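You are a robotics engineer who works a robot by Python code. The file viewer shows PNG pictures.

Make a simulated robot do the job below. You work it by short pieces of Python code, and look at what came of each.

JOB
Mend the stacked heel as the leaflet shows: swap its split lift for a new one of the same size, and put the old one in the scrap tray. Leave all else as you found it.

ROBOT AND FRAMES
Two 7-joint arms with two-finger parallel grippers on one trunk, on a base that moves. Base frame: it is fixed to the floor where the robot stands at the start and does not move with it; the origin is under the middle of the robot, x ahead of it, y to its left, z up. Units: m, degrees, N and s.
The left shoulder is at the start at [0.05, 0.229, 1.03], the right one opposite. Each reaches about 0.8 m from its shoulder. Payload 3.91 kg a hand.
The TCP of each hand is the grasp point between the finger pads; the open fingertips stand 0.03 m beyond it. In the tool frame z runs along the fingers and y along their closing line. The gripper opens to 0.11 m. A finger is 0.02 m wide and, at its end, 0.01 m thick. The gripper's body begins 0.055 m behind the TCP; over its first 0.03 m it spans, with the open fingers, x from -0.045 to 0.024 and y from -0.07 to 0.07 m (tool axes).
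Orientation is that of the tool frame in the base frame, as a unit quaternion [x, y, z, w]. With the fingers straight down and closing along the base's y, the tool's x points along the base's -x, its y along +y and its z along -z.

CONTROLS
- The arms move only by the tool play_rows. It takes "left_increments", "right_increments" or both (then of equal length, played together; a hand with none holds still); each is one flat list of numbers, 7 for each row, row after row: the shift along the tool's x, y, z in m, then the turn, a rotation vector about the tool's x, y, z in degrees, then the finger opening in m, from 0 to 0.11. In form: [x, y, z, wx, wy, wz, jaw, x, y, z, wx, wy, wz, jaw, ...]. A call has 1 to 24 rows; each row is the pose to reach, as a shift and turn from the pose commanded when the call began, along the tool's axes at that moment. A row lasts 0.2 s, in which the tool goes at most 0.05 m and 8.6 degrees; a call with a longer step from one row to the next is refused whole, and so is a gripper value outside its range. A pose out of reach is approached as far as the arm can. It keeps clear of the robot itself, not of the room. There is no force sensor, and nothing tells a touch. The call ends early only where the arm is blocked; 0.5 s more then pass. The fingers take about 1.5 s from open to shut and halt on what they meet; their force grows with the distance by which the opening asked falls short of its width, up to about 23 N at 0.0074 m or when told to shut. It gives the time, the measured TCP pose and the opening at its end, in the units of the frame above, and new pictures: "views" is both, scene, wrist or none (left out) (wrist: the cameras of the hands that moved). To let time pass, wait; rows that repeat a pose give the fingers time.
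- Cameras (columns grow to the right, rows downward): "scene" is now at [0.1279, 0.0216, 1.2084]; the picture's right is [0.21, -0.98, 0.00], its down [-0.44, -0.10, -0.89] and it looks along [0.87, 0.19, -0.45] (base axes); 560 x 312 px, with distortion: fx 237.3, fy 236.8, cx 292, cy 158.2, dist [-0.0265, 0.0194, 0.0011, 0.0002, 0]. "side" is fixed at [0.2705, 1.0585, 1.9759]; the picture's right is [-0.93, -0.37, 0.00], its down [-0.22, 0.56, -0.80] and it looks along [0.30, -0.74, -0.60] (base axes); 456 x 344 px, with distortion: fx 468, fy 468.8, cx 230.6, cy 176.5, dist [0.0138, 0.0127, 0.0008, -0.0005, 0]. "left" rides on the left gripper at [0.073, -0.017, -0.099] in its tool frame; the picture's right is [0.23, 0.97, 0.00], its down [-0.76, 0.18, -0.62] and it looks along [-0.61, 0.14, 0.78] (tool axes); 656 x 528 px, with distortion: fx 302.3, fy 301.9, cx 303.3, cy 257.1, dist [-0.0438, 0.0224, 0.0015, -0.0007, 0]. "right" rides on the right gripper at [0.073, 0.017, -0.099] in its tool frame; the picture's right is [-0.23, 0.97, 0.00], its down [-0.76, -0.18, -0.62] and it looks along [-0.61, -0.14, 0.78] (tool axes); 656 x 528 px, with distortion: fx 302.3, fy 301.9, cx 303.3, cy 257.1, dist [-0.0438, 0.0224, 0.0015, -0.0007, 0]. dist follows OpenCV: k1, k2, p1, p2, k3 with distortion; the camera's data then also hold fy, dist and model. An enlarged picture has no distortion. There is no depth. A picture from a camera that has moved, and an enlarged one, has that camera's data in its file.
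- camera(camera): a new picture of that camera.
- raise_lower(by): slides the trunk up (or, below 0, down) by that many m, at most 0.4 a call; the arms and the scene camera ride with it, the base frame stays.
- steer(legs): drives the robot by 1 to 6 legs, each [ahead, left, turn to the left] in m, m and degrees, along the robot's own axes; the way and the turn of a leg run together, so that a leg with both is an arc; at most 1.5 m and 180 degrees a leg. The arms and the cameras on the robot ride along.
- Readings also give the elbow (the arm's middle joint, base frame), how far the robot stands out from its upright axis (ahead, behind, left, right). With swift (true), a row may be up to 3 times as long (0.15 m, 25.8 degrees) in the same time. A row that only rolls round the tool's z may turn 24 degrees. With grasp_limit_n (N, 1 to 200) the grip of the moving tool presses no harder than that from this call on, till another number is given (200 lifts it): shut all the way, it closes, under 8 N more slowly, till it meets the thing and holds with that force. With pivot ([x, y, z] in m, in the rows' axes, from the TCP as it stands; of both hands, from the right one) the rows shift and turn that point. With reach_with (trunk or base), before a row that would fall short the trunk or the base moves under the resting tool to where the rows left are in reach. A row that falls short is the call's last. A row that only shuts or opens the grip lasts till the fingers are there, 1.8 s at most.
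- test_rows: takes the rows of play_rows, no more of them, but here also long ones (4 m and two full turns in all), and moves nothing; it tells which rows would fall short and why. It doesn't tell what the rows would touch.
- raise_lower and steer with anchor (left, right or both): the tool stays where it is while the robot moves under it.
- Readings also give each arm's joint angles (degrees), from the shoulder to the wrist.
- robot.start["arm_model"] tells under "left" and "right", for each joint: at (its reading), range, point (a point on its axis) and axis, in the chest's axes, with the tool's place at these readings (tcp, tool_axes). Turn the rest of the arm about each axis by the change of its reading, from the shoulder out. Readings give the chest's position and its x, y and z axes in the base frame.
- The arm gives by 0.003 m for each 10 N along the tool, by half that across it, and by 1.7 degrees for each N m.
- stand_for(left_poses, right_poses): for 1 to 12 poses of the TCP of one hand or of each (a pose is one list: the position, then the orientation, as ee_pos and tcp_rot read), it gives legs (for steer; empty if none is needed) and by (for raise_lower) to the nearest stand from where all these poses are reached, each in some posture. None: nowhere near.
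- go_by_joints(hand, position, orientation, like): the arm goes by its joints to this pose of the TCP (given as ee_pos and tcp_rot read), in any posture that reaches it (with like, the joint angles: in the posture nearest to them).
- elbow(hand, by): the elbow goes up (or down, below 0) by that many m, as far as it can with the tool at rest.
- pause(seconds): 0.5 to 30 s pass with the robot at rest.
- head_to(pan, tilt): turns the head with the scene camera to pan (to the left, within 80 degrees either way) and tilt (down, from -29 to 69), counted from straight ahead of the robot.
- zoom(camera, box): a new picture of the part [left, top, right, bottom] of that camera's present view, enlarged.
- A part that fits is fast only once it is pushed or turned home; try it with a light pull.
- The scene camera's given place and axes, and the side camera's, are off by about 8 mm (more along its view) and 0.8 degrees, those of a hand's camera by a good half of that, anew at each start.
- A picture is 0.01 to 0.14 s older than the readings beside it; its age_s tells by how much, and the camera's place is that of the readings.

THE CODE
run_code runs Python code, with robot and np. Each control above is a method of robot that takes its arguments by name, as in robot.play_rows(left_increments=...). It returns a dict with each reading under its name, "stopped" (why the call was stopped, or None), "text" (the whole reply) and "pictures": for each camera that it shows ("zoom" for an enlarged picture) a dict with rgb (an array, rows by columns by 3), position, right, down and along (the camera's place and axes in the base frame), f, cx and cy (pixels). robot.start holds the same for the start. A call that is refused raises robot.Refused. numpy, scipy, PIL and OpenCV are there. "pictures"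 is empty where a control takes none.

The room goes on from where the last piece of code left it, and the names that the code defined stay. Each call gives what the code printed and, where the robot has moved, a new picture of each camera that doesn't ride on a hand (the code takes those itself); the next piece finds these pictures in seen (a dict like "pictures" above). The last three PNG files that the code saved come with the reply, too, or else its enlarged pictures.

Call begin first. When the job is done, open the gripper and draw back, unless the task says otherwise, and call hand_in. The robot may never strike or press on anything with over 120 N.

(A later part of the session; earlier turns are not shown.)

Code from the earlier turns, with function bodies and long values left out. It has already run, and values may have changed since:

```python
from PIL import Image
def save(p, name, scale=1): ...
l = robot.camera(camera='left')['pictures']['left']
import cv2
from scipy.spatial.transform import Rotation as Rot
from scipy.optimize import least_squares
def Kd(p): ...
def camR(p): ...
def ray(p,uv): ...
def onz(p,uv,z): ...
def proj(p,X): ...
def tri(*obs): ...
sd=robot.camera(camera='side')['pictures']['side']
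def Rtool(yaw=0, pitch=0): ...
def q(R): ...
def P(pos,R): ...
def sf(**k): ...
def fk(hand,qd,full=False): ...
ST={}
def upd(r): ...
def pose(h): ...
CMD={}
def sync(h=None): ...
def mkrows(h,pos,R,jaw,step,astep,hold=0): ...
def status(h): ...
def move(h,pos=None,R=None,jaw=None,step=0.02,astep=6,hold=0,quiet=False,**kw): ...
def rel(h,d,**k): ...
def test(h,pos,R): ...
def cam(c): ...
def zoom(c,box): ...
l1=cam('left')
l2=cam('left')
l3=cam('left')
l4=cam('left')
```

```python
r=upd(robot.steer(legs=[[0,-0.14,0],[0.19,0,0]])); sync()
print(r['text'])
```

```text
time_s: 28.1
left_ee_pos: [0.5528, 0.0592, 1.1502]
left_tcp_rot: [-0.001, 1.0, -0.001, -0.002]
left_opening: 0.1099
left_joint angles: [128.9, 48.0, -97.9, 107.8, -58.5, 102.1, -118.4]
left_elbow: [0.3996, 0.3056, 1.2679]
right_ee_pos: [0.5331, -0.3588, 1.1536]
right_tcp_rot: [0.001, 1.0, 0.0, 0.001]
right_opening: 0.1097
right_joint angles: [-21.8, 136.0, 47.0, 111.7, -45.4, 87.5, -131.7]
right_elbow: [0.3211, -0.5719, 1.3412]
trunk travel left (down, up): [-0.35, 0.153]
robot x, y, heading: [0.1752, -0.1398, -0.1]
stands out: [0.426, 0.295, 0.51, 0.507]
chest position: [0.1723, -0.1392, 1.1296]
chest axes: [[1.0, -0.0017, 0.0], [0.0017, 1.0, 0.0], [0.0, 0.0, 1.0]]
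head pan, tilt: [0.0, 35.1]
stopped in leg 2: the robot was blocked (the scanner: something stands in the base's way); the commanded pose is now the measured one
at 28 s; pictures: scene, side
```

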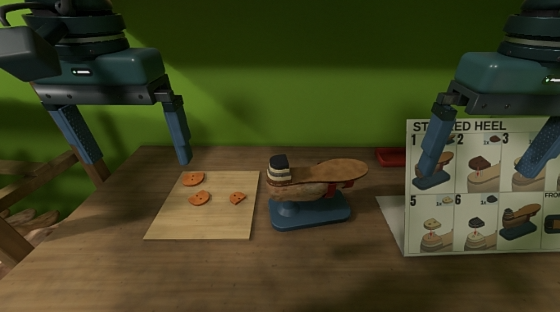

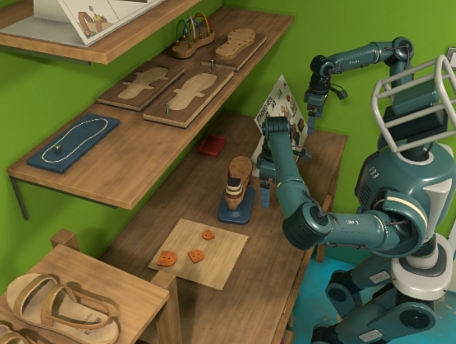

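```python
SH=[]
def snap(c,box=None,tag=None):
    p=cam(c) if box is None else zoom(c,box)
    p=dict(p); p['cam']=c; p['tag']=tag
    if c in('left','right'): p['tool']=pose(c)
    SH.append(p); return p
def zat(c,X,half,base=None,tag=None):
    base=base or cam(c); u,v=proj(base,X)[0]; H,W=base['rgb'].shape[:2]
    return snap(c,[u-half,v-half*H/W,u+half,v+half*H/W],tag)
print(test('left',[0.64,-0.11,1.07],Rtool(0)))
move('left',[0.64,-0.11,1.07],Rtool(0),hold=2)
a=snap('left'); save(a,'a.png',1.5)
z=zat('left',[0.74,-0.12,0.96],70,a); save(z,'b.png',1.5); print({k:v for k,v in z.items() if k!='rgb'})
```

```text
every row is in reach
left t=30.8 pos=[ 0.642  -0.1118  1.0697] err_mm=[ 2.  -1.8 -0.3] rot_err=[-0.11  0.23  0.11] open=0.1099 q=[115.7, 15.5, -101.6, 83.3, -64.8, 89.0, -114.7] elbow=[0.5007, 0.1525, 1.258] chest=[0.1739, -0.1385, 1.1287]
{'position': array([ 0.5692, -0.1287,  1.1687]), 'right': array([-0.2298,  0.9732, -0.0005]), 'down': array([0.7627, 0.1804, 0.6212]), 'along': array([ 0.6047,  0.1423, -0.7837]), 'f': 1400.5, 'cx': 488.0, 'cy': 252.9, 'age_s': 0.049, 'cam': 'left', 'tag': None, 'tool': (array([ 0.642 , -0.1118,  1.0697]), array([[-1.   , -0.002, -0.004],
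       [-0.002,  1.   , -0.002],
       [ 0.004, -0.002, -1.   ]]))}
at 31 s; pictures: scene, side, a.png, b.png
```

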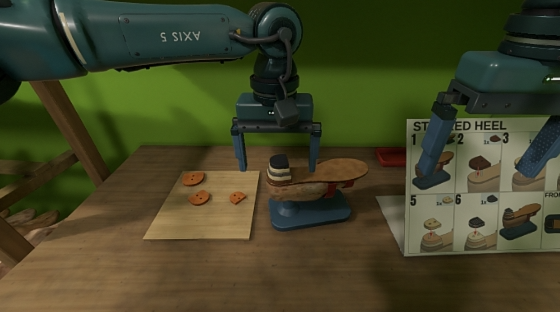

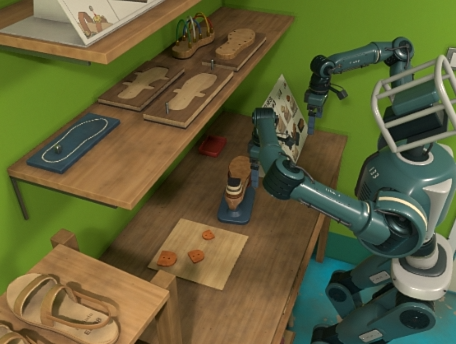

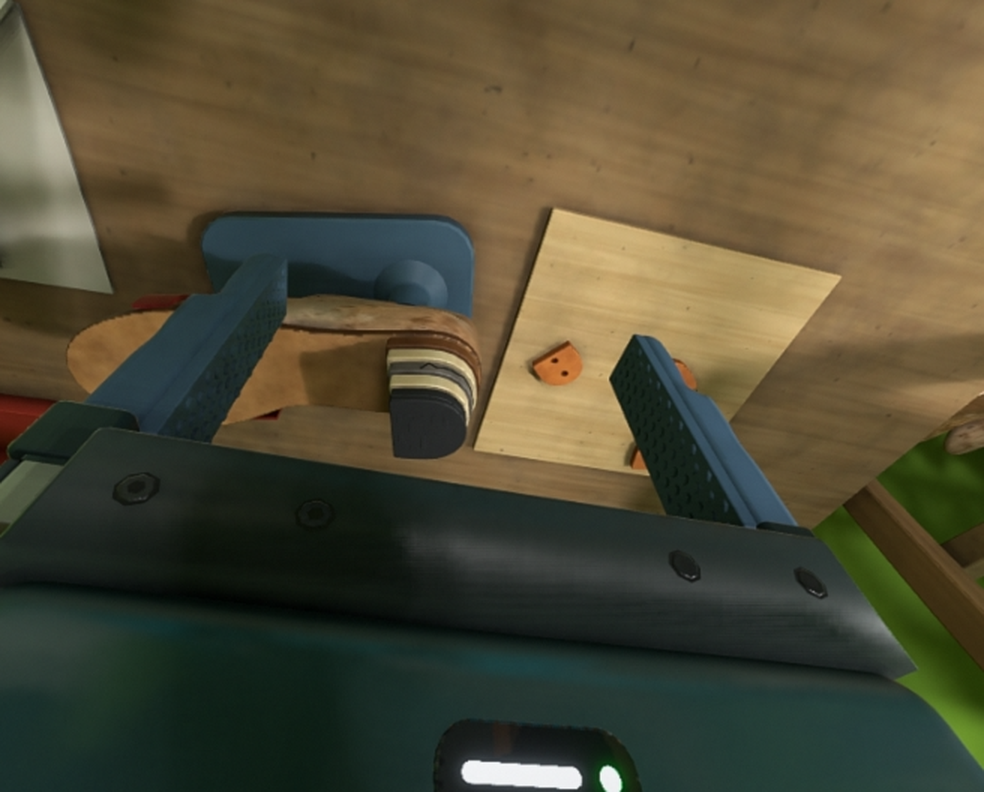

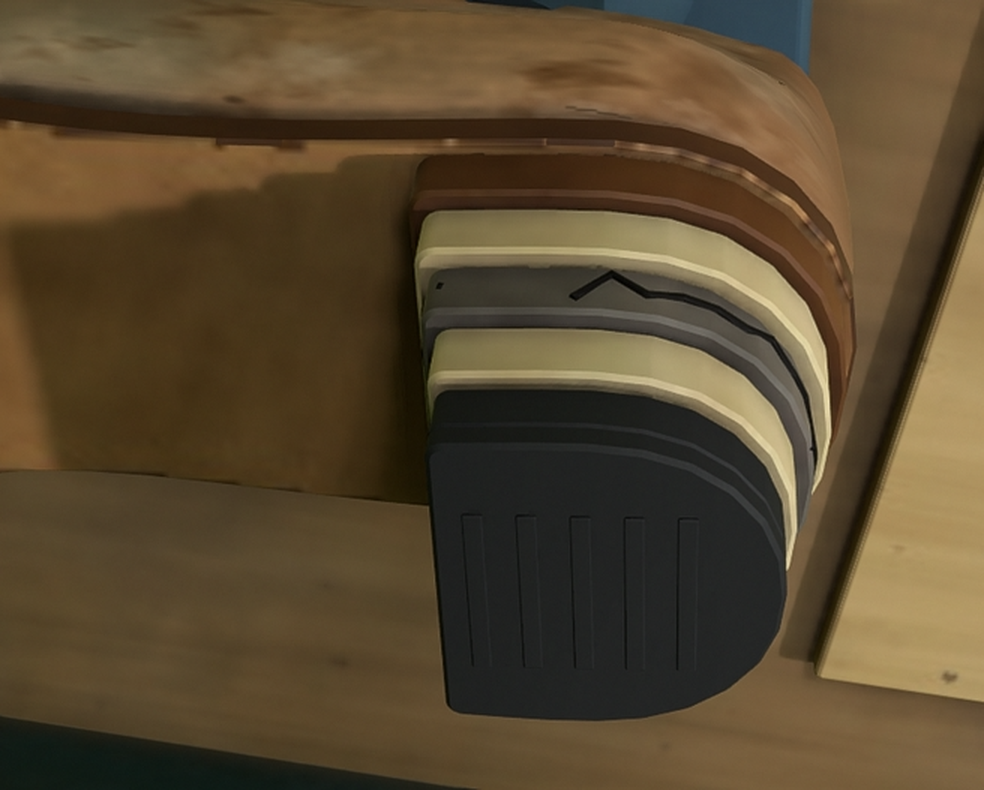

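```python
SP={'S':np.array([0.776,0.005,0.835]),'M':np.array([0.771,0.117,0.835]),'B':np.array([0.853,0.16,0.835])}
move('left',[0.64,0.07,1.05],quiet=True)
views=[]
def spare_view(pos,R):
    t=test('left',pos,R)
    if not t.startswith('every'): print('skip',pos,t); return
    move('left',pos,R,hold=3)
    a=snap('left',tag='sp'); a['cmd']=CMD['left']; d={'full':a}
    for k,X in SP.items():
        u,v=proj(a,X)[0]
        if 60<u<596 and 50<v<330:
            d[k]=zat('left',X,58,a,tag=k)
    views.append(d)
spare_view([0.70,0.08,0.97],Rtool(0))
save(views[-1]['full'],'a.png',1.5)
Image.fromarray(np.hstack([views[-1][k]['rgb'] for k in 'SMB' if k in views[-1]])).save('b.png')
```

```text
left t=35.1 pos=[0.7025 0.0816 0.9716] err_mm=[2.5 1.6 1.6] rot_err=[-0.   -0.11 -0.11] open=0.1099 q=[106.1, 38.9, -108.8, 84.5, -76.8, 82.7, -137.2] elbow=[0.4669, 0.2708, 1.1922] chest=[0.1736, -0.139, 1.1303]
at 35 s; pictures: scene, side, a.png, b.png
```

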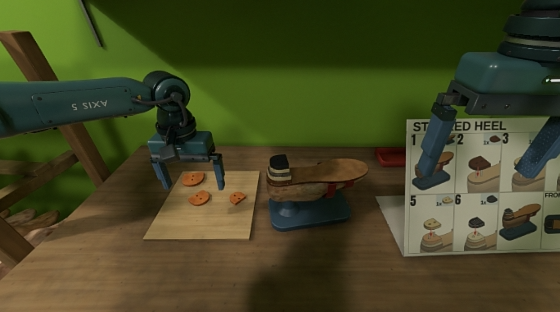

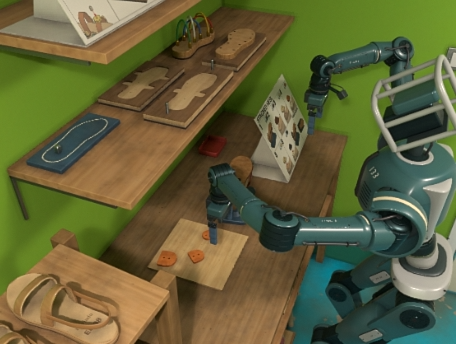

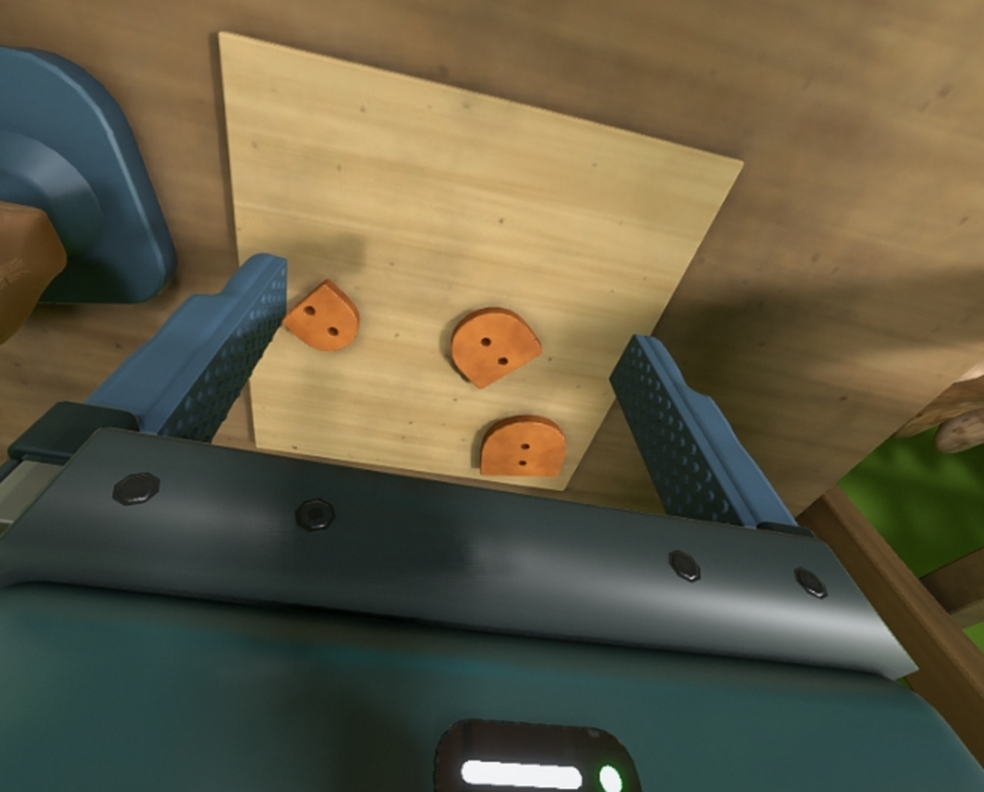

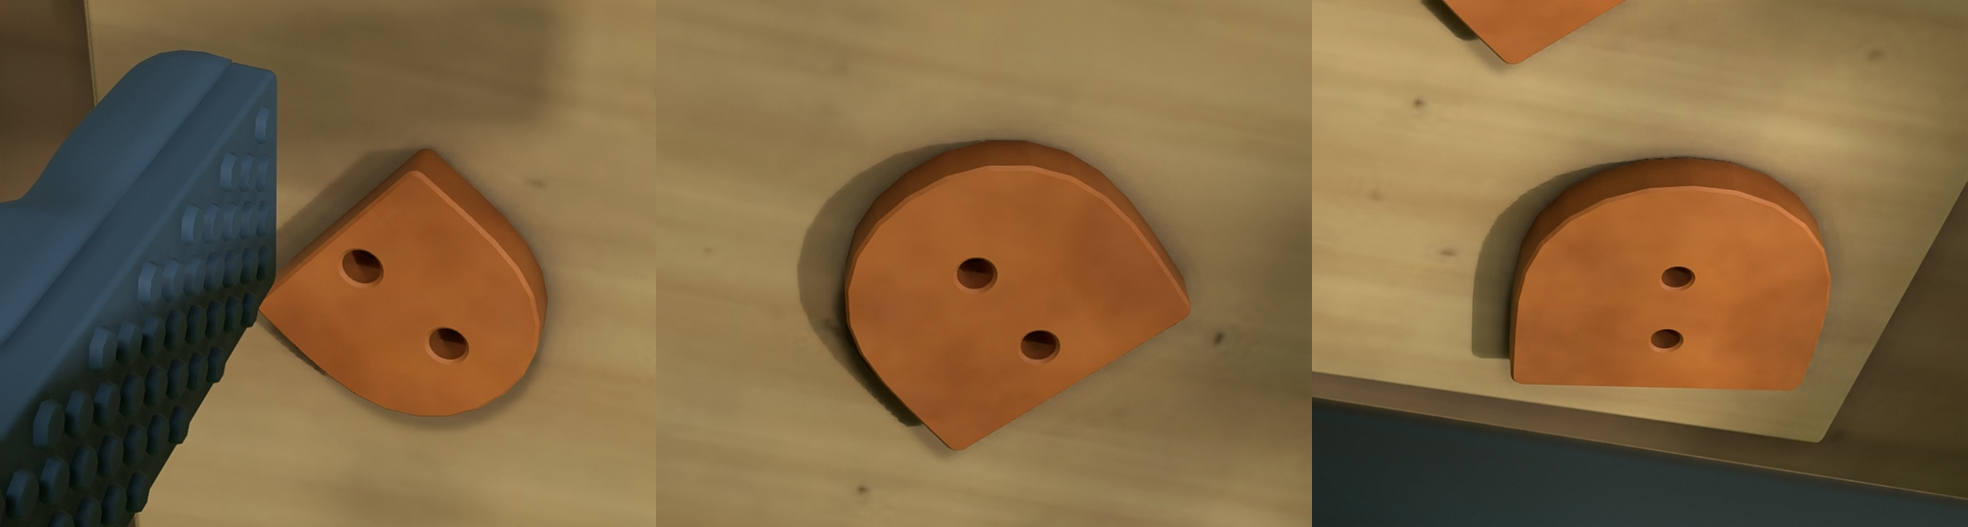

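```python
spare_view([0.74,0.10,0.94],Rtool(-20))
spare_view([0.73,0.06,0.99],Rtool(45))
spare_view([0.76,0.07,0.97],Rtool(90))
spare_view([0.77,0.10,0.93],Rtool(137))
spare_view([0.77,0.10,1.0],Rtool(180))
spare_view([0.76,0.12,0.98],Rtool(235))
ims=[cv2.resize(v['full']['rgb'],None,fx=0.9,fy=0.9) for v in views[1:]]
while len(ims)<6: ims.append(ims[0]*0)
Image.fromarray(np.vstack([np.hstack(ims[:3]),np.hstack(ims[3:6])])).save('a.png')
```

```text
left t=36.6 pos=[0.7405 0.1005 0.9411] err_mm=[0.5 0.5 1.1] rot_err=[ 0.07 -0.25 -0.04] open=0.1099 q=[100.2, 35.4, -107.7, 72.0, -78.6, 81.4, -165.3] elbow=[0.4845, 0.2556, 1.1741] chest=[0.1736, -0.1389, 1.1303]
left t=39.5 pos=[0.7297 0.0586 0.9899] err_mm=[-0.3 -1.4 -0.1] rot_err=[ 0.24 -0.27  0.03] open=0.1099 q=[108.0, 31.5, -110.8, 75.0, -72.5, 83.4, -95.1] elbow=[0.4876, 0.2338, 1.2092] chest=[0.1736, -0.139, 1.1306]
left t=41.8 pos=[0.7605 0.0688 0.9711] err_mm=[ 0.5 -1.2  1.1] rot_err=[ 0.24 -0.24  0.  ] open=0.1099 q=[105.2, 27.6, -113.1, 64.9, -71.2, 81.6, -56.8] elbow=[0.4994, 0.2135, 1.1965] chest=[0.1737, -0.139, 1.1306]
left t=44.1 pos=[0.7714 0.1    0.9309] err_mm=[ 1.4 -0.   0.9] rot_err=[ 0.15  0.06 -0.18] open=0.1099 q=[102.8, 27.8, -118.5, 60.6, -68.8, 76.8, -15.5] elbow=[0.4991, 0.2201, 1.1816] chest=[0.1737, -0.1385, 1.1297]
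left t=46.4 pos=[0.7712 0.1004 1.0015] err_mm=[1.2 0.4 1.5] rot_err=[-0.  0.  0.] open=0.1099 q=[110.9, 26.7, -121.0, 59.3, -63.1, 82.3, 25.7] elbow=[0.4947, 0.2153, 1.2221] chest=[0.1731, -0.1393, 1.1314]
left t=49.1 pos=[0.7604 0.1212 0.9809] err_mm=[0.4 1.2 0.9] rot_err=[ 0.05 -0.1   0.18] open=0.1099 q=[111.9, 30.1, -125.1, 64.2, -62.3, 78.3, 80.4] elbow=[0.4821, 0.2299, 1.2244] chest=[0.1744, -0.1392, 1.1302]
at 49 s; pictures: scene, side, a.png
```

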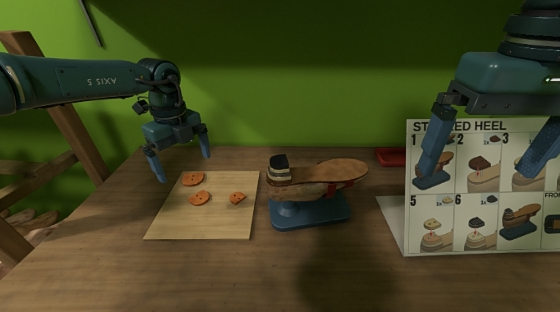

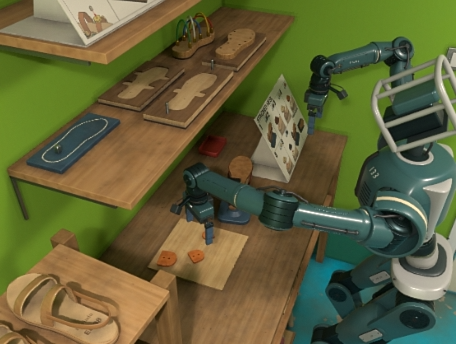

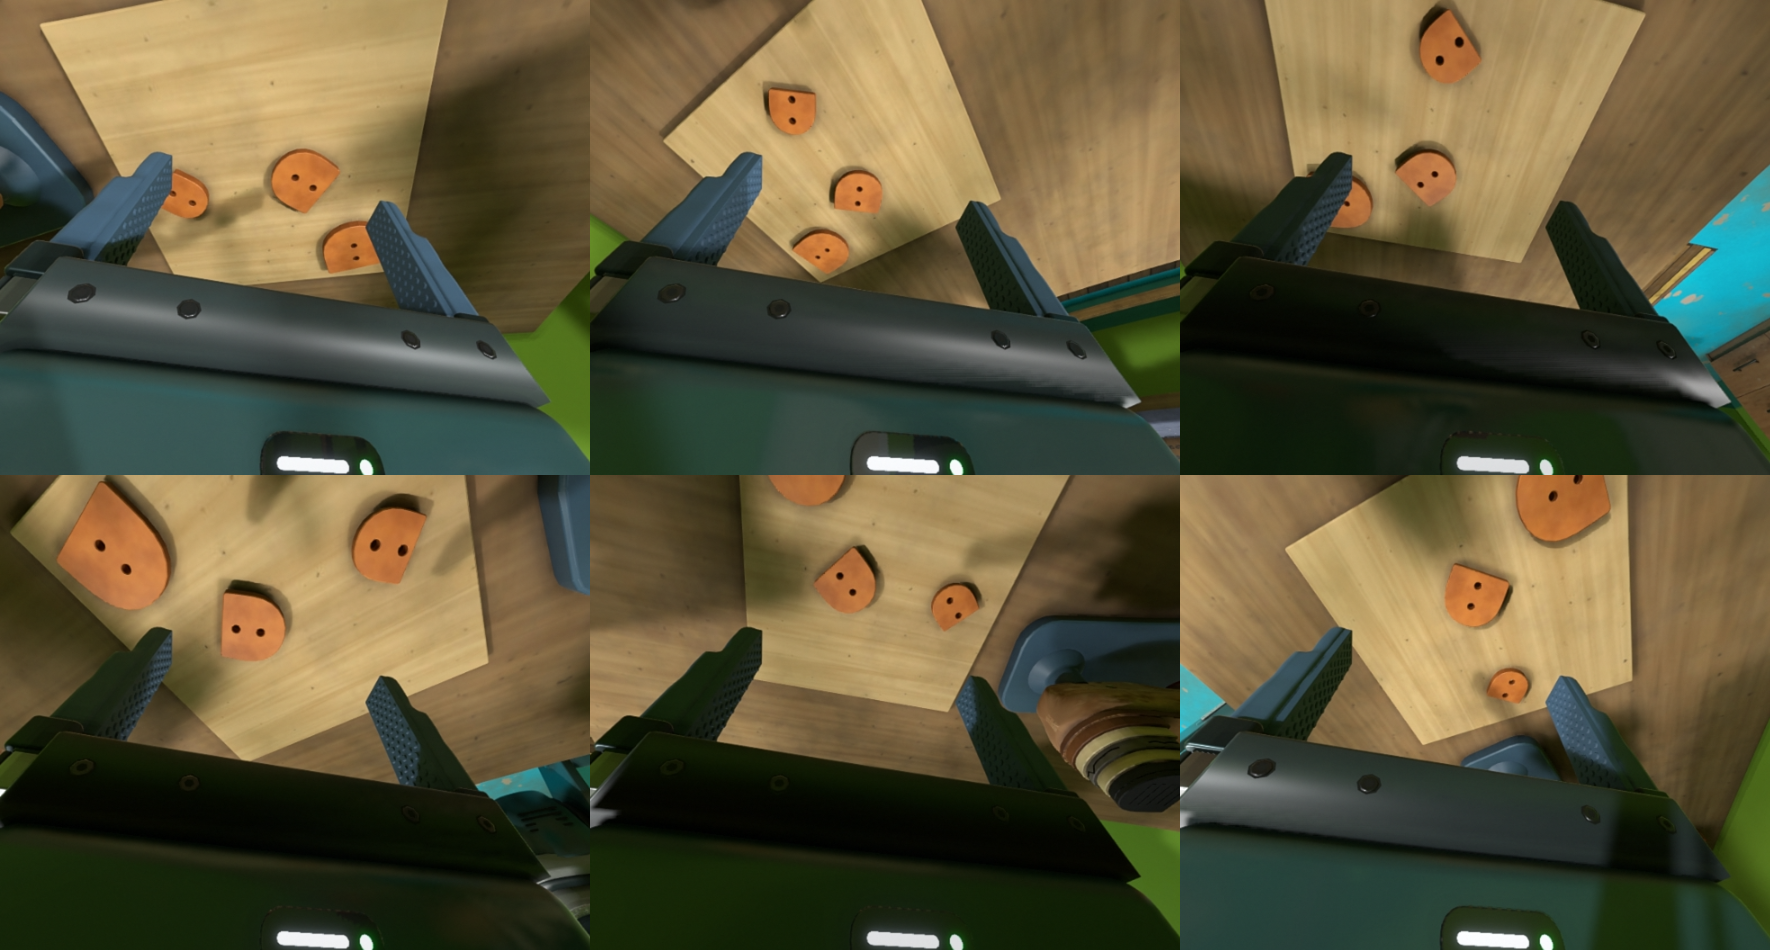

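```python
def orange_mask(im):
    f=im.astype(float); R,G,B=f[...,0],f[...,1],f[...,2]
    return ((R>1.45*G)&(R>2.2*B)&(R>25)).astype(np.uint8)
def find_holes(p,X=None,thr=0.74):
    im=p['rgb']; m=orange_mask(im)
    m=cv2.morphologyEx(m,cv2.MORPH_CLOSE,np.ones((5,5),np.uint8))
    cs,_=cv2.findContours(m,cv2.RETR_EXTERNAL,cv2.CHAIN_APPROX_NONE)
    H,W=m.shape; c0=np.array([W/2,H/2])
    cs=[c for c in cs if cv2.contourArea(c)>5000]
    if not cs: return []
    c=max(cs,key=lambda c:cv2.pointPolygonTest(c,tuple(c0),True))
    fm=np.zeros_like(m);cv2.drawContours(fm,[c],-1,1,-1)
    Rr=cv2.GaussianBlur(im[...,0].astype(np.float32),(0,0),1.0)
    bg=cv2.medianBlur(im[...,0].copy(),121).astype(np.float32)
    med=np.median(Rr[fm>0])
    d=((Rr<thr*np.minimum(bg*1.05,med*1.1))&(fm>0)).astype(np.uint8)
    hs,_=cv2.findContours(d,cv2.RETR_EXTERNAL,cv2.CHAIN_APPROX_NONE); out=[]
    for h in hs:
        A=cv2.contourArea(h)
        if A<150 or A>6000: continue
        hh=cv2.convexHull(h)
        if A/cv2.contourArea(hh)<0.85: continue
        e=cv2.fitEllipse(h)
        if min(e[1])/max(e[1])<0.45 or cv2.pointPolygonTest(c,e[0],True)<15: continue
        out.append(e)
    return out
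tiles=[]
for i,v in enumerate(views):
    for k in 'SMB':
        if k in v:
            hs=find_holes(v[k]); v[k]['holes']=hs
            im=v[k]['rgb'].copy()
            for e in hs: cv2.ellipse(im,e,(0,255,255),1)
            cv2.putText(im,f'{i}{k}',(130,140),0,1,(255,255,255),2)
            tiles.append(im[100:430,120:530])
while len(tiles)%5: tiles.append(tiles[0]*0)
Image.fromarray(np.vstack([np.hstack(tiles[i:i+5]) for i in range(0,len(tiles),5)])).save('a.png')
```

```text
at 49 s; pictures: none, as the robot has not moved
```

View /workdir/runs/start0/a.png

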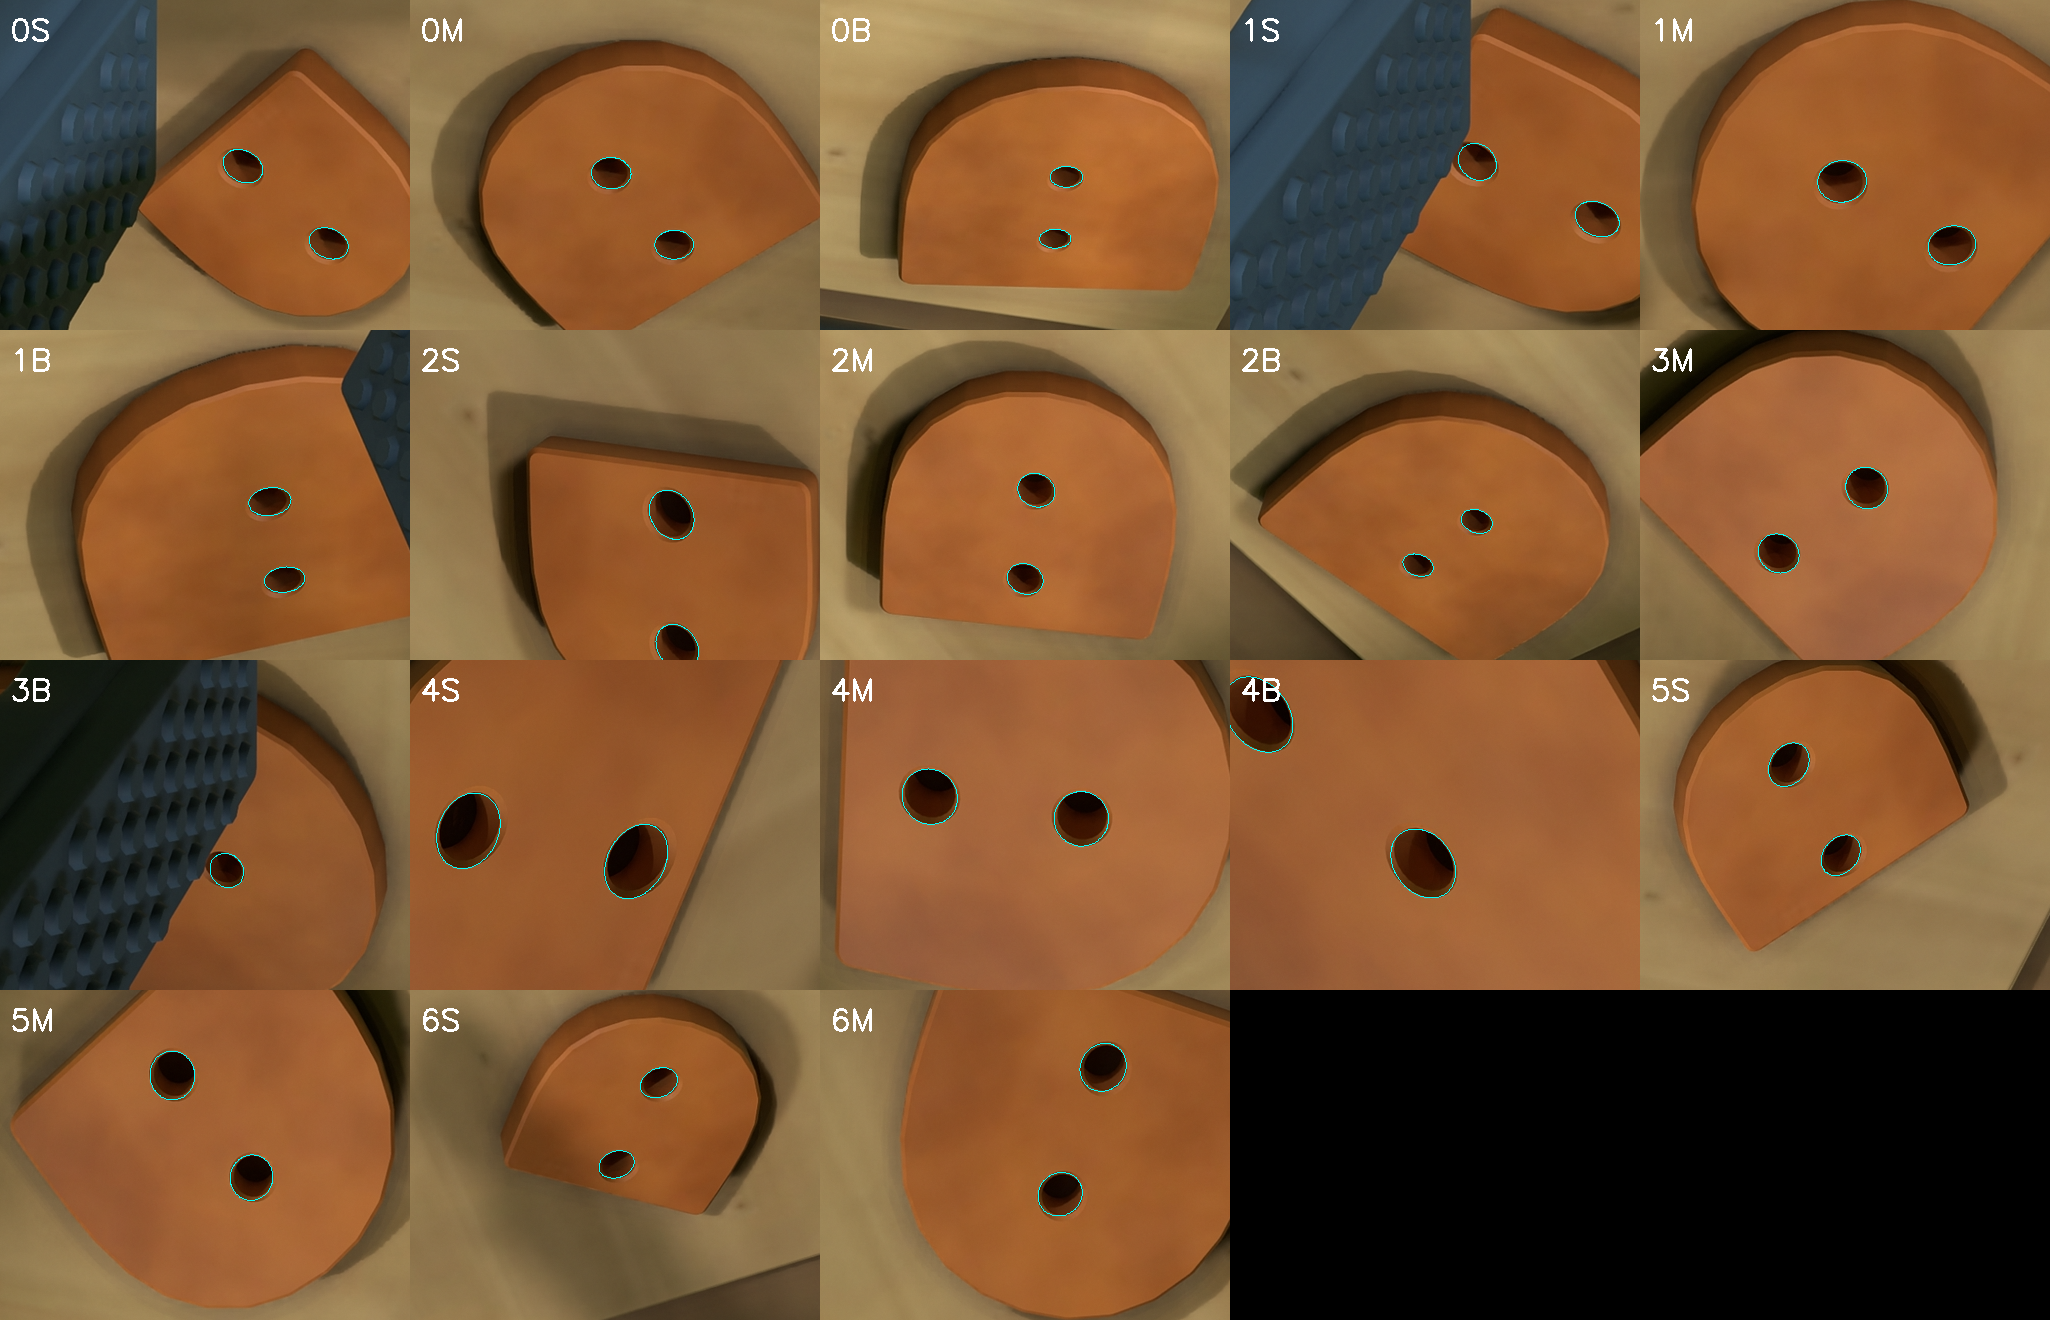

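```python
for v in views:
    p=v['full']; tp,tR=p['tool']
    print(tR.T@(p['position']-tp), Rot.from_matrix(tR.T@camR(p)).as_rotvec(degrees=True))
MOUNT0={}
MOUNT0['left']=(np.mean([v['full']['tool'][1].T@(v['full']['position']-v['full']['tool'][0]) for v in views],0), Rot.from_matrix([v['full']['tool'][1].T@camR(v['full']) for v in views]).mean().as_matrix())
obs=[]; ref={}
for k in 'SMB':
    ref[k]=[onz(views[0][k],e[0],0.835) for e in views[0][k]['holes']]
for i,v in enumerate(views):
    for k in 'SMB':
        if k in v and (i,k) not in [(3,'B'),(1,'S')] and len(v[k]['holes'])==2:
            Xs=[onz(v[k],e[0],0.835) for e in v[k]['holes']]
            sw=(Xs[1]-Xs[0])@(ref[k][1]-ref[k][0])<0
            for j in range(2): obs.append((i,'SMB'.index(k)*2+(1-j if sw else j),v[k],np.array(v[k]['holes'][j][0])))
def camfrom(p,dm,dv=None):
    q_=dict(p); R=camR(p); pos=np.array(p['position'])
    Rn=R@Rot.from_rotvec(dm[3:],degrees=True).as_matrix(); posn=pos+R@dm[:3]
    if dv is not None:
        tp=p['tool'][0]; Rd=Rot.from_rotvec(dv[3:],degrees=True).as_matrix()
        posn=tp+Rd@(posn-tp)+dv[:3]; Rn=Rd@Rn
    q_['position']=posn; q_['right'],q_['down'],q_['along']=Rn.T; return q_
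nv=len(views)
def res(x):
    dm=x[:6]; pts=np.c_[x[6:18].reshape(6,2),np.full(6,x[18])]; dv=x[19:].reshape(nv,6); r=[]
    for i,j,p,uv in obs: r+=list((proj(camfrom(p,dm,dv[i]),pts[j])[0]-uv)/1.5)
    r+=list(dm[:3]/0.004)+list(dm[3:]/0.5)+list((dv[:,:3]/0.0007).ravel())+list((dv[:,3:]/0.12).ravel())
    return np.array(r)
x0=np.r_[np.zeros(6),np.array(ref['S']+ref['M']+ref['B'])[:,:2].ravel(),0.835,np.zeros(6*nv)]
s=least_squares(res,x0,x_scale='jac'); x=s.x
cov=np.linalg.inv(s.jac.T@s.jac); sg=np.sqrt(np.diag(cov))
print('dm',x[:6],sg[:6]); print(x[6:18].reshape(6,2),x[18],sg[6:19]); print(x[19:].reshape(nv,6)); print('rms',np.sqrt(np.mean(s.fun[:2*len(obs)]**2))*1.5)
DM={'left':x[:6].copy()}
print('tool-frame shift',MOUNT0['left'][1]@x[:3])
f1=snap('left',[135,145,245,233]); f2=snap('left',[370,200,480,288])
Image.fromarray(np.hstack([f1['rgb'],f2['rgb']])).resize((1968,792),Image.LANCZOS).save('b.png')
```

```text
[ 0.0741 -0.0186 -0.0973] [-32.5721 -25.7843  73.6532]
[ 0.0733 -0.016  -0.098 ] [-32.4414 -25.7837  73.6362]
[ 0.073  -0.0159 -0.0992] [-32.3397 -25.6933  73.734 ]
[ 0.073  -0.0167 -0.0985] [-32.4111 -25.9205  73.8094]
[ 0.074  -0.0159 -0.0979] [-32.4272 -25.7924  73.6715]
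[ 0.072  -0.0168 -0.0982] [-32.4024 -25.8585  73.8337]
[ 0.0727 -0.0168 -0.099 ] [-32.4941 -25.8105  73.8492]
dm [-0.0018  0.0011  0.0009  0.2375 -0.1938 -0.1181] [0.0011 0.0027 0.0032 0.1621 0.3052 0.3806]
[[0.7843 0.0228]
 [0.7732 0.0089]
 [0.7819 0.127 ]
 [0.7708 0.113 ]
 [0.8684 0.1684]
 [0.8509 0.1649]] 0.8397840419372001 [0.0008 0.0009 0.0008 0.001  0.0006 0.0006 0.0004 0.0004 0.0016 0.0014
 0.0014 0.0012 0.0048]
[[-0.0001  0.0004  0.0006  0.0222 -0.0339  0.0518]
 [ 0.0001 -0.0006  0.     -0.0261 -0.01   -0.0357]
 [ 0.0004 -0.0001  0.0003  0.0103 -0.0354 -0.0372]
 [-0.0004 -0.0003 -0.0002 -0.0296  0.0298  0.008 ]
 [-0.0006  0.0006 -0.0001  0.0219  0.0309 -0.0141]
 [ 0.0008 -0.0003 -0.0001 -0.0169 -0.069   0.0414]
 [-0.0002  0.0002 -0.0005  0.058   0.0187 -0.0145]]
rms 0.19386489579159208
tool-frame shift [-0.0018 -0.0015  0.0001]
at 49 s; pictures: b.png
```

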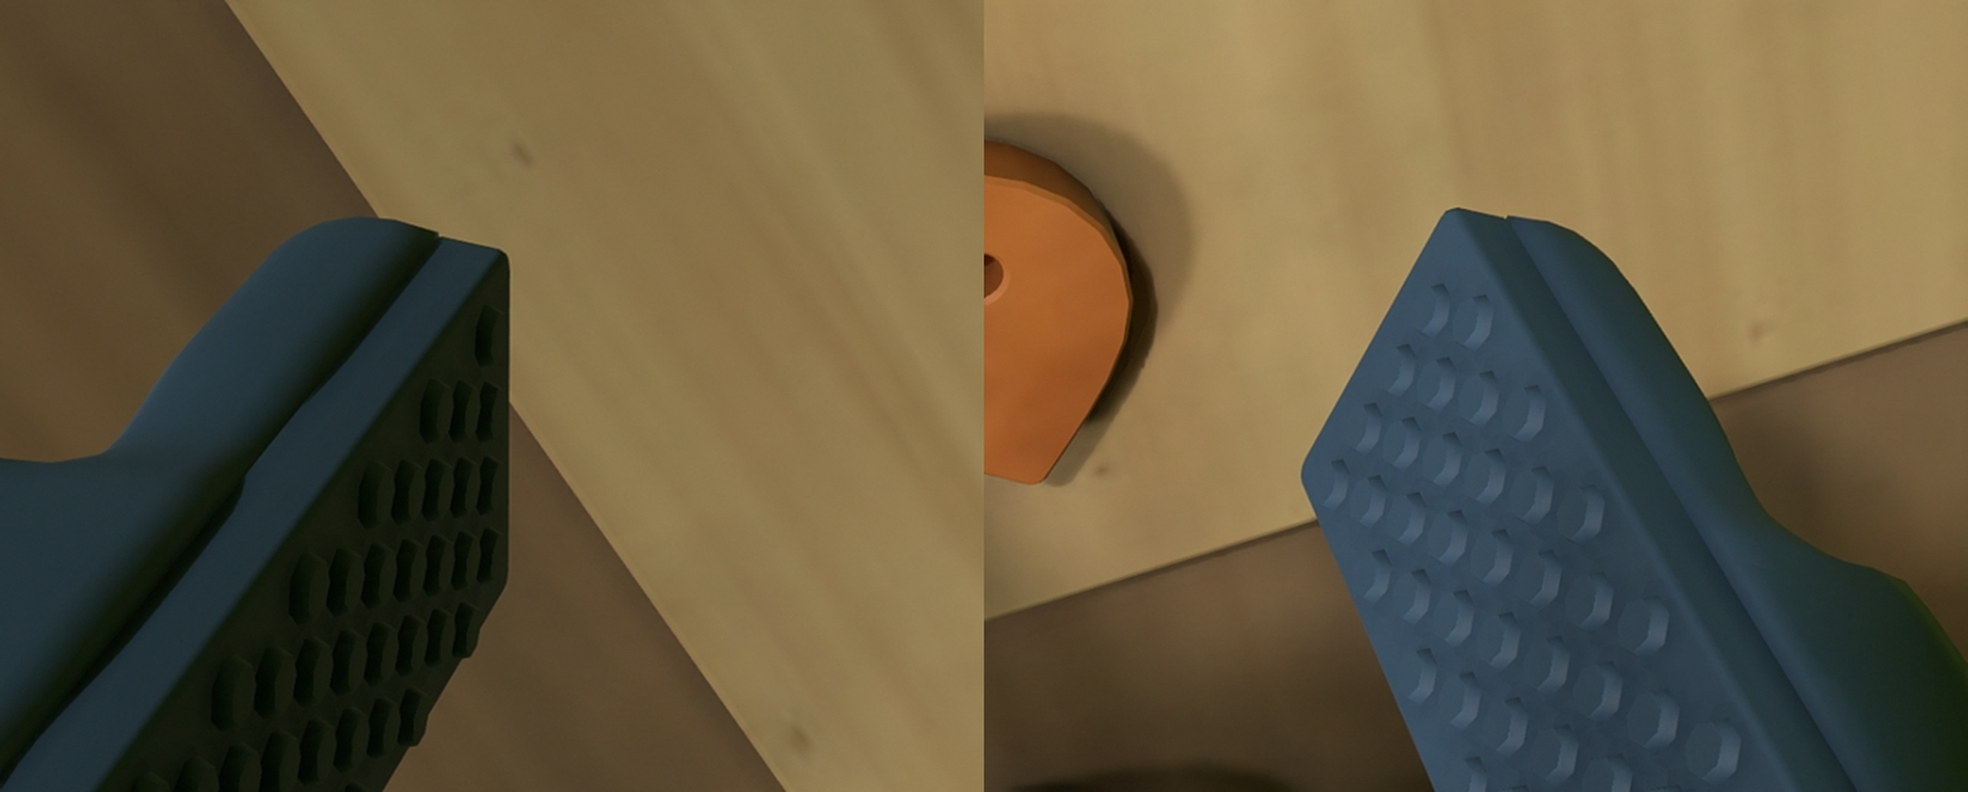

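```python
def cal(p):
    return camfrom(p,DM[p['cam']]) if p.get('cam') in DM else p
def intool(p):
    h=p['cam']; q_=dict(p); q_['position']=MOUNT0[h][0]; q_['right'],q_['down'],q_['along']=MOUNT0[h][1].T
    return cal(q_)
def toolpose(p):
    h=p['cam']; R=camR(p)@MOUNT0[h][1].T; return np.array(p['position'])-R@MOUNT0[h][0],R
def onplane(p,uv,ax,val):
    o,v=ray(p,uv); return o+v*(val-o[ax])/v[ax]
for p,uv,y in [(f1,(510,253),-0.055),(f1,(508,583),-0.055),(f2,(465,205),0.055),(f2,(315,473),0.055)]:
    print(onplane(intool(p),np.array(uv)/1.5,1,y), onplane(intool(p),np.array(uv)/1.5,2,0.03))
def ortho(p,c,z,half=0.045,res=0.0001,yaw=0):
    n=int(2*half/res); g=(np.arange(n)-n/2+0.5)*res
    U,V=np.meshgrid(g,g); ca,sa=np.cos(np.radians(yaw)),np.sin(np.radians(yaw))
    # picture up = +x(rot), picture left = +y(rot)
    a=-V;b=-U
    X=np.stack([c[0]+ca*a-sa*b,c[1]+sa*a+ca*b,np.full_like(a,z)],-1).reshape(-1,3)
    K,d=Kd(p); C=(X-np.array(p['position']))@camR(p); xn=C[:,0]/C[:,2]; yn=C[:,1]/C[:,2]
    r2=xn*xn+yn*yn; k=1+d[0]*r2+d[1]*r2*r2
    xd=xn*k+2*d[2]*xn*yn+d[3]*(r2+2*xn*xn); yd=yn*k+d[2]*(r2+2*yn*yn)+2*d[3]*xn*yn
    mx=(K[0,0]*xd+K[0,2]).reshape(n,n).astype(np.float32); my=(K[1,1]*yd+K[1,2]).reshape(n,n).astype(np.float32)
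    return cv2.remap(np.ascontiguousarray(p['rgb']),mx,my,cv2.INTER_CUBIC)
def grid(im,res=0.0001,step=0.01,col=(0,255,255)):
    im=im.copy(); n=im.shape[0]; o=im.copy()
    for k in range(-10,11):
        u=int(round(n/2+k*step/res))
        if 0<=u<n:
            cv2.line(o,(u,0),(u,n),col,1); cv2.line(o,(0,u),(n,u),col,1)
            cv2.putText(im,str(int(round(-k*step*1000))),(u+2,12),0,0.4,(255,255,255),1); cv2.putText(im,str(int(round(-k*step*1000))),(2,u-2),0,0.4,(255,255,255),1)
    return cv2.addWeighted(im,0.65,o,0.35,0)
HP=x[6:18].reshape(6,2); ZS=x[18]
ims=[]
for k,vi in (('S',5),('M',3),('B',0)):
    j='SMB'.index(k); c=HP[2*j:2*j+2].mean(0); d=HP[2*j]-HP[2*j+1]; yw=np.degrees(np.arctan2(d[1],d[0])); print(k,c,yw,np.linalg.norm(d))
    ims.append(grid(ortho(camfrom(views[vi][k],DM['left'],x[19:].reshape(nv,6)[vi]),c,ZS,half=0.045,res=0.00015,yaw=yw),res=0.00015))
Image.fromarray(np.hstack(ims)).save('a.png')
```

```text
[ 0.0085 -0.055   0.0293] [ 0.0081 -0.0552  0.03  ]
[-0.0107 -0.055   0.029 ] [-0.0113 -0.0553  0.03  ]
[0.0096 0.055  0.0268] [0.008  0.0569 0.03  ]
[-0.0095  0.055   0.0268] [-0.0116  0.0569  0.03  ]
S [0.7788 0.0158] 51.37293051277752 0.017812437402575567
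M [0.7763 0.12  ] 51.35614253887377 0.017827899359706852
B [0.8596 0.1667] 11.379002883398579 0.01785746089711168
at 49 s; pictures: a.png
```

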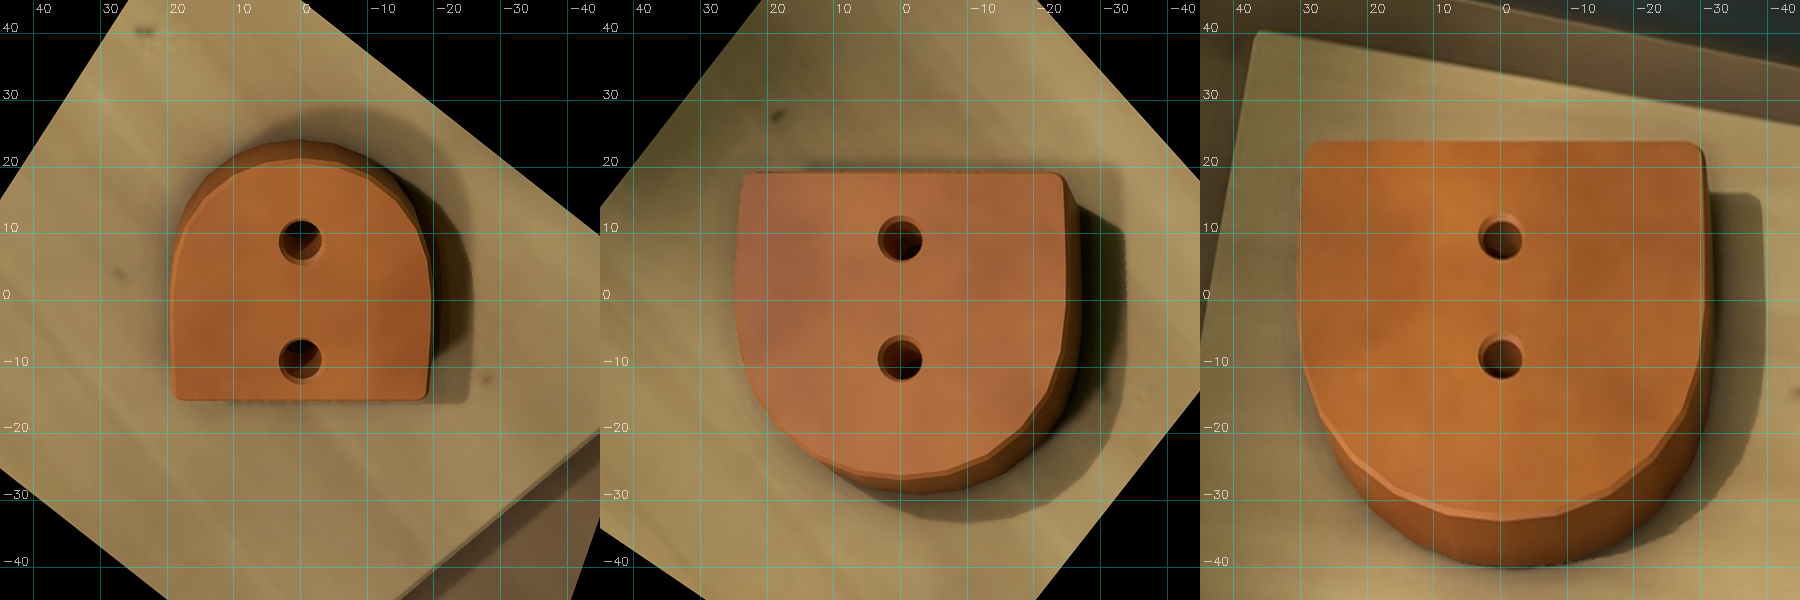

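```python
FT=[(f1,(510,253),1,-1),(f1,(508,583),-1,-1),(f2,(465,205),1,1),(f2,(315,473),-1,1)]
def res2(xx):
    r=list(res(xx[:-3])); hw,ho,tz=xx[-3:]
    for p,uv,sx,sy in FT:
        q_=dict(p); q_['position']=MOUNT0['left'][0]; q_['right'],q_['down'],q_['along']=MOUNT0['left'][1].T
        r+=list((proj(camfrom(q_,xx[:6]),[sx*hw,sy*ho,tz])[0]-np.array(uv)/1.5)/3)
    r+=[(hw-0.01)/0.0005,(ho-0.0552)/0.0004,(tz-0.03)/0.0003]
    return np.array(r)
s=least_squares(res2,np.r_[x,0.01,0.055,0.03],x_scale='jac'); xx=s.x; x=xx[:-3]
print(xx[:6],xx[-3:],x[6:18].reshape(6,2),x[18],s.fun[-11:], np.sqrt(np.mean(s.fun[:2*len(obs)]**2))*1.5); print(x[19:].reshape(nv,6))
DM['left']=x[:6].copy(); HP=x[6:18].reshape(6,2); ZS=x[18]
move('left',[0.70,0.08,1.02],Rtool(90),astep=8,quiet=True)
move('left',[0.66,0.02,1.045],Rtool(12),astep=8,quiet=True)
hv=[]
HC=np.array([0.74,-0.125,0.965])
def heel_view(pos,R,half=75):
    t=test('left',pos,R)
    if not t.startswith('every'): print('skip',pos,t); return
    move('left',pos,R,hold=3)
    a=snap('left'); z=zat('left',HC,half,a); z['full']=a; hv.append(z); return z
z=heel_view([0.68,-0.125,1.045],Rtool(12),80)
save(z,'a.png',1.5)
s_=zat('scene',HC,47); save(s_,'b.png',2)
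```

```text
[-0.0025 -0.0007  0.0021  0.2454 -0.061  -0.1852] [0.0096 0.0552 0.03  ] [[0.7848 0.0224]
 [0.7736 0.0084]
 [0.7821 0.1272]
 [0.7709 0.1132]
 [0.869  0.1692]
 [0.8514 0.1656]] 0.8363616008524817 [-0.164  -0.2239 -0.0588  0.2352 -0.0913  0.0129 -0.1677 -0.1085 -0.7529
 -0.0194 -0.0368] 0.22238045313955818
[[-0.0001  0.0004  0.0007  0.0193 -0.0295  0.0609]
 [ 0.0003 -0.0003 -0.0001 -0.024  -0.0004 -0.0353]
 [ 0.0003 -0.0001  0.0004  0.022  -0.0425 -0.0388]
 [-0.0005 -0.0003 -0.0002 -0.0291  0.0365  0.0105]
 [-0.0008  0.0005 -0.0003  0.0265  0.033  -0.0134]
 [ 0.0008 -0.0004 -0.     -0.0316 -0.0705  0.045 ]
 [-0.      0.0002 -0.0005  0.0522  0.0063 -0.018 ]]
left t=58.0 pos=[ 0.6806 -0.1256  1.044 ] err_mm=[ 0.6 -0.6 -1. ] rot_err=[ 0.02 -0.23  0.06] open=0.1099 q=[109.0, 10.5, -99.7, 72.6, -70.5, 90.0, -107.4] elbow=[0.5174, 0.1278, 1.2305] chest=[0.1727, -0.1398, 1.1309]
at 58 s; pictures: scene, side, a.png, b.png
```

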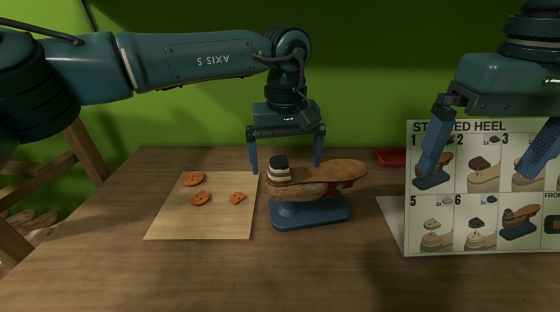

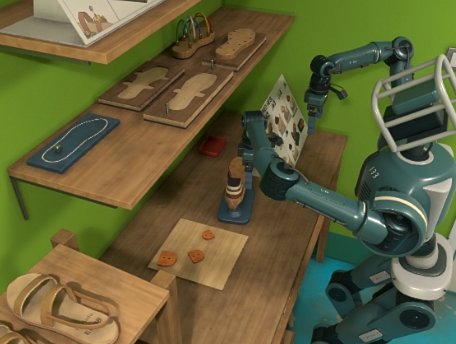

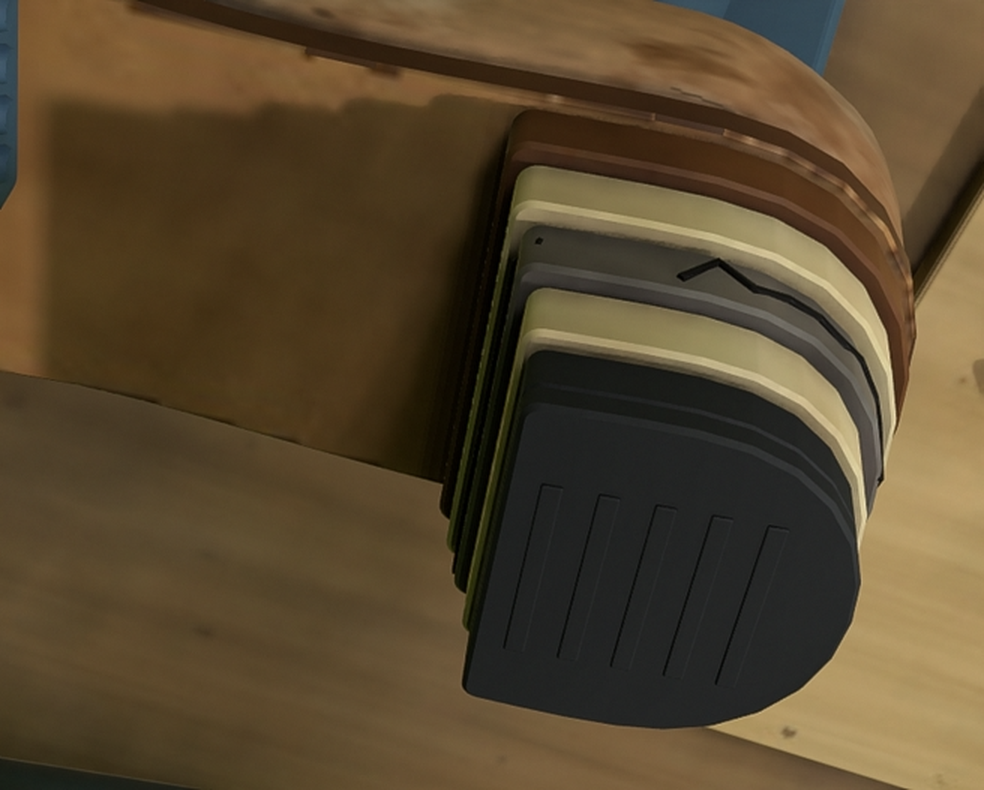

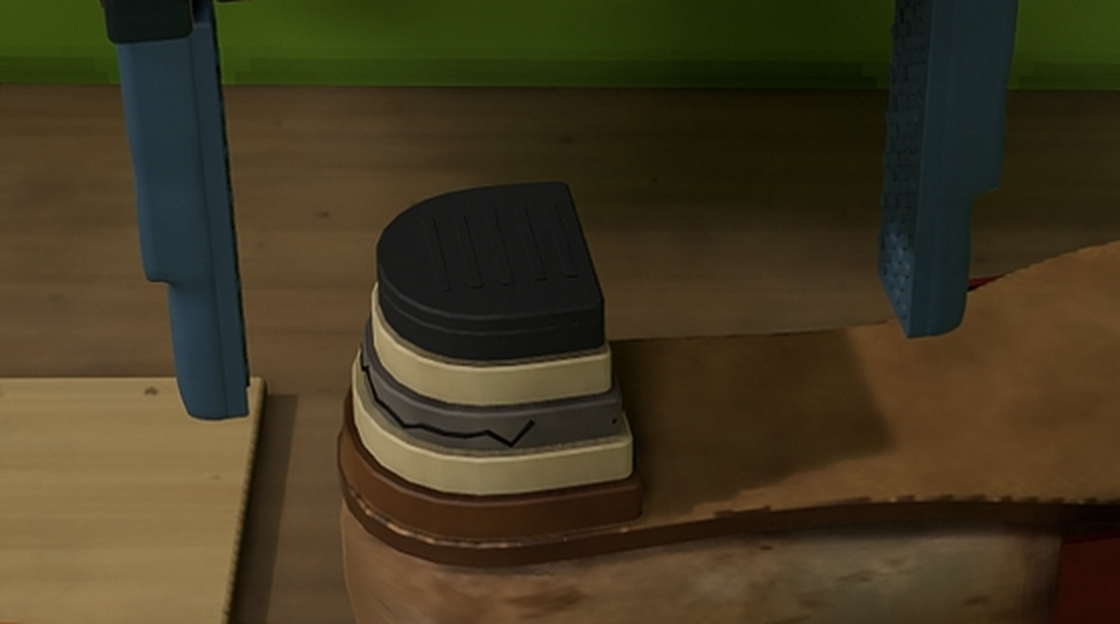

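```python
h0=SH[1]; h1=hv[0]
for a_,b_ in [((462,515),(541,485)),((699,519),(789,528)),((472,666),(504,647)),((449,711),(464,692))]:
    print(tri((cal(h0),np.array(a_)/1.5),(cal(h1),np.array(b_)/1.5)))
z=heel_view([0.68,-0.18,1.045],Rtool(30),80); save(z,'a.png',1.5)
z=heel_view([0.68,-0.06,1.045],Rtool(-25),80); save(z,'b.png',1.5)
```

```text
(array([ 0.7278, -0.1248,  0.9939]), [0.0004, 0.0004])
(array([ 0.7221, -0.0993,  0.9939]), [0.0005, 0.0005])
(array([ 0.7501, -0.12  ,  0.9946]), [0.0004, 0.0004])
(array([ 0.7589, -0.1214,  0.9941]), [0.0004, 0.0004])
left t=59.3 pos=[ 0.6795 -0.1793  1.0451] err_mm=[-0.5  0.7  0.1] rot_err=[ 0.22  0.06 -0.09] open=0.1099 q=[109.0, 0.8, -100.1, 63.5, -68.7, 90.2, -88.9] elbow=[0.5194, 0.0746, 1.2299] chest=[0.1727, -0.1397, 1.1309]
left t=62.0 pos=[ 0.6788 -0.0606  1.0464] err_mm=[-1.2 -0.6  1.4] rot_err=[-0.02 -0.11  0.04] open=0.1099 q=[107.8, 21.7, -97.2, 80.8, -73.7, 92.1, -146.4] elbow=[0.5043, 0.1869, 1.2184] chest=[0.1736, -0.1411, 1.1308]
at 62 s; pictures: scene, side, a.png, b.png
```

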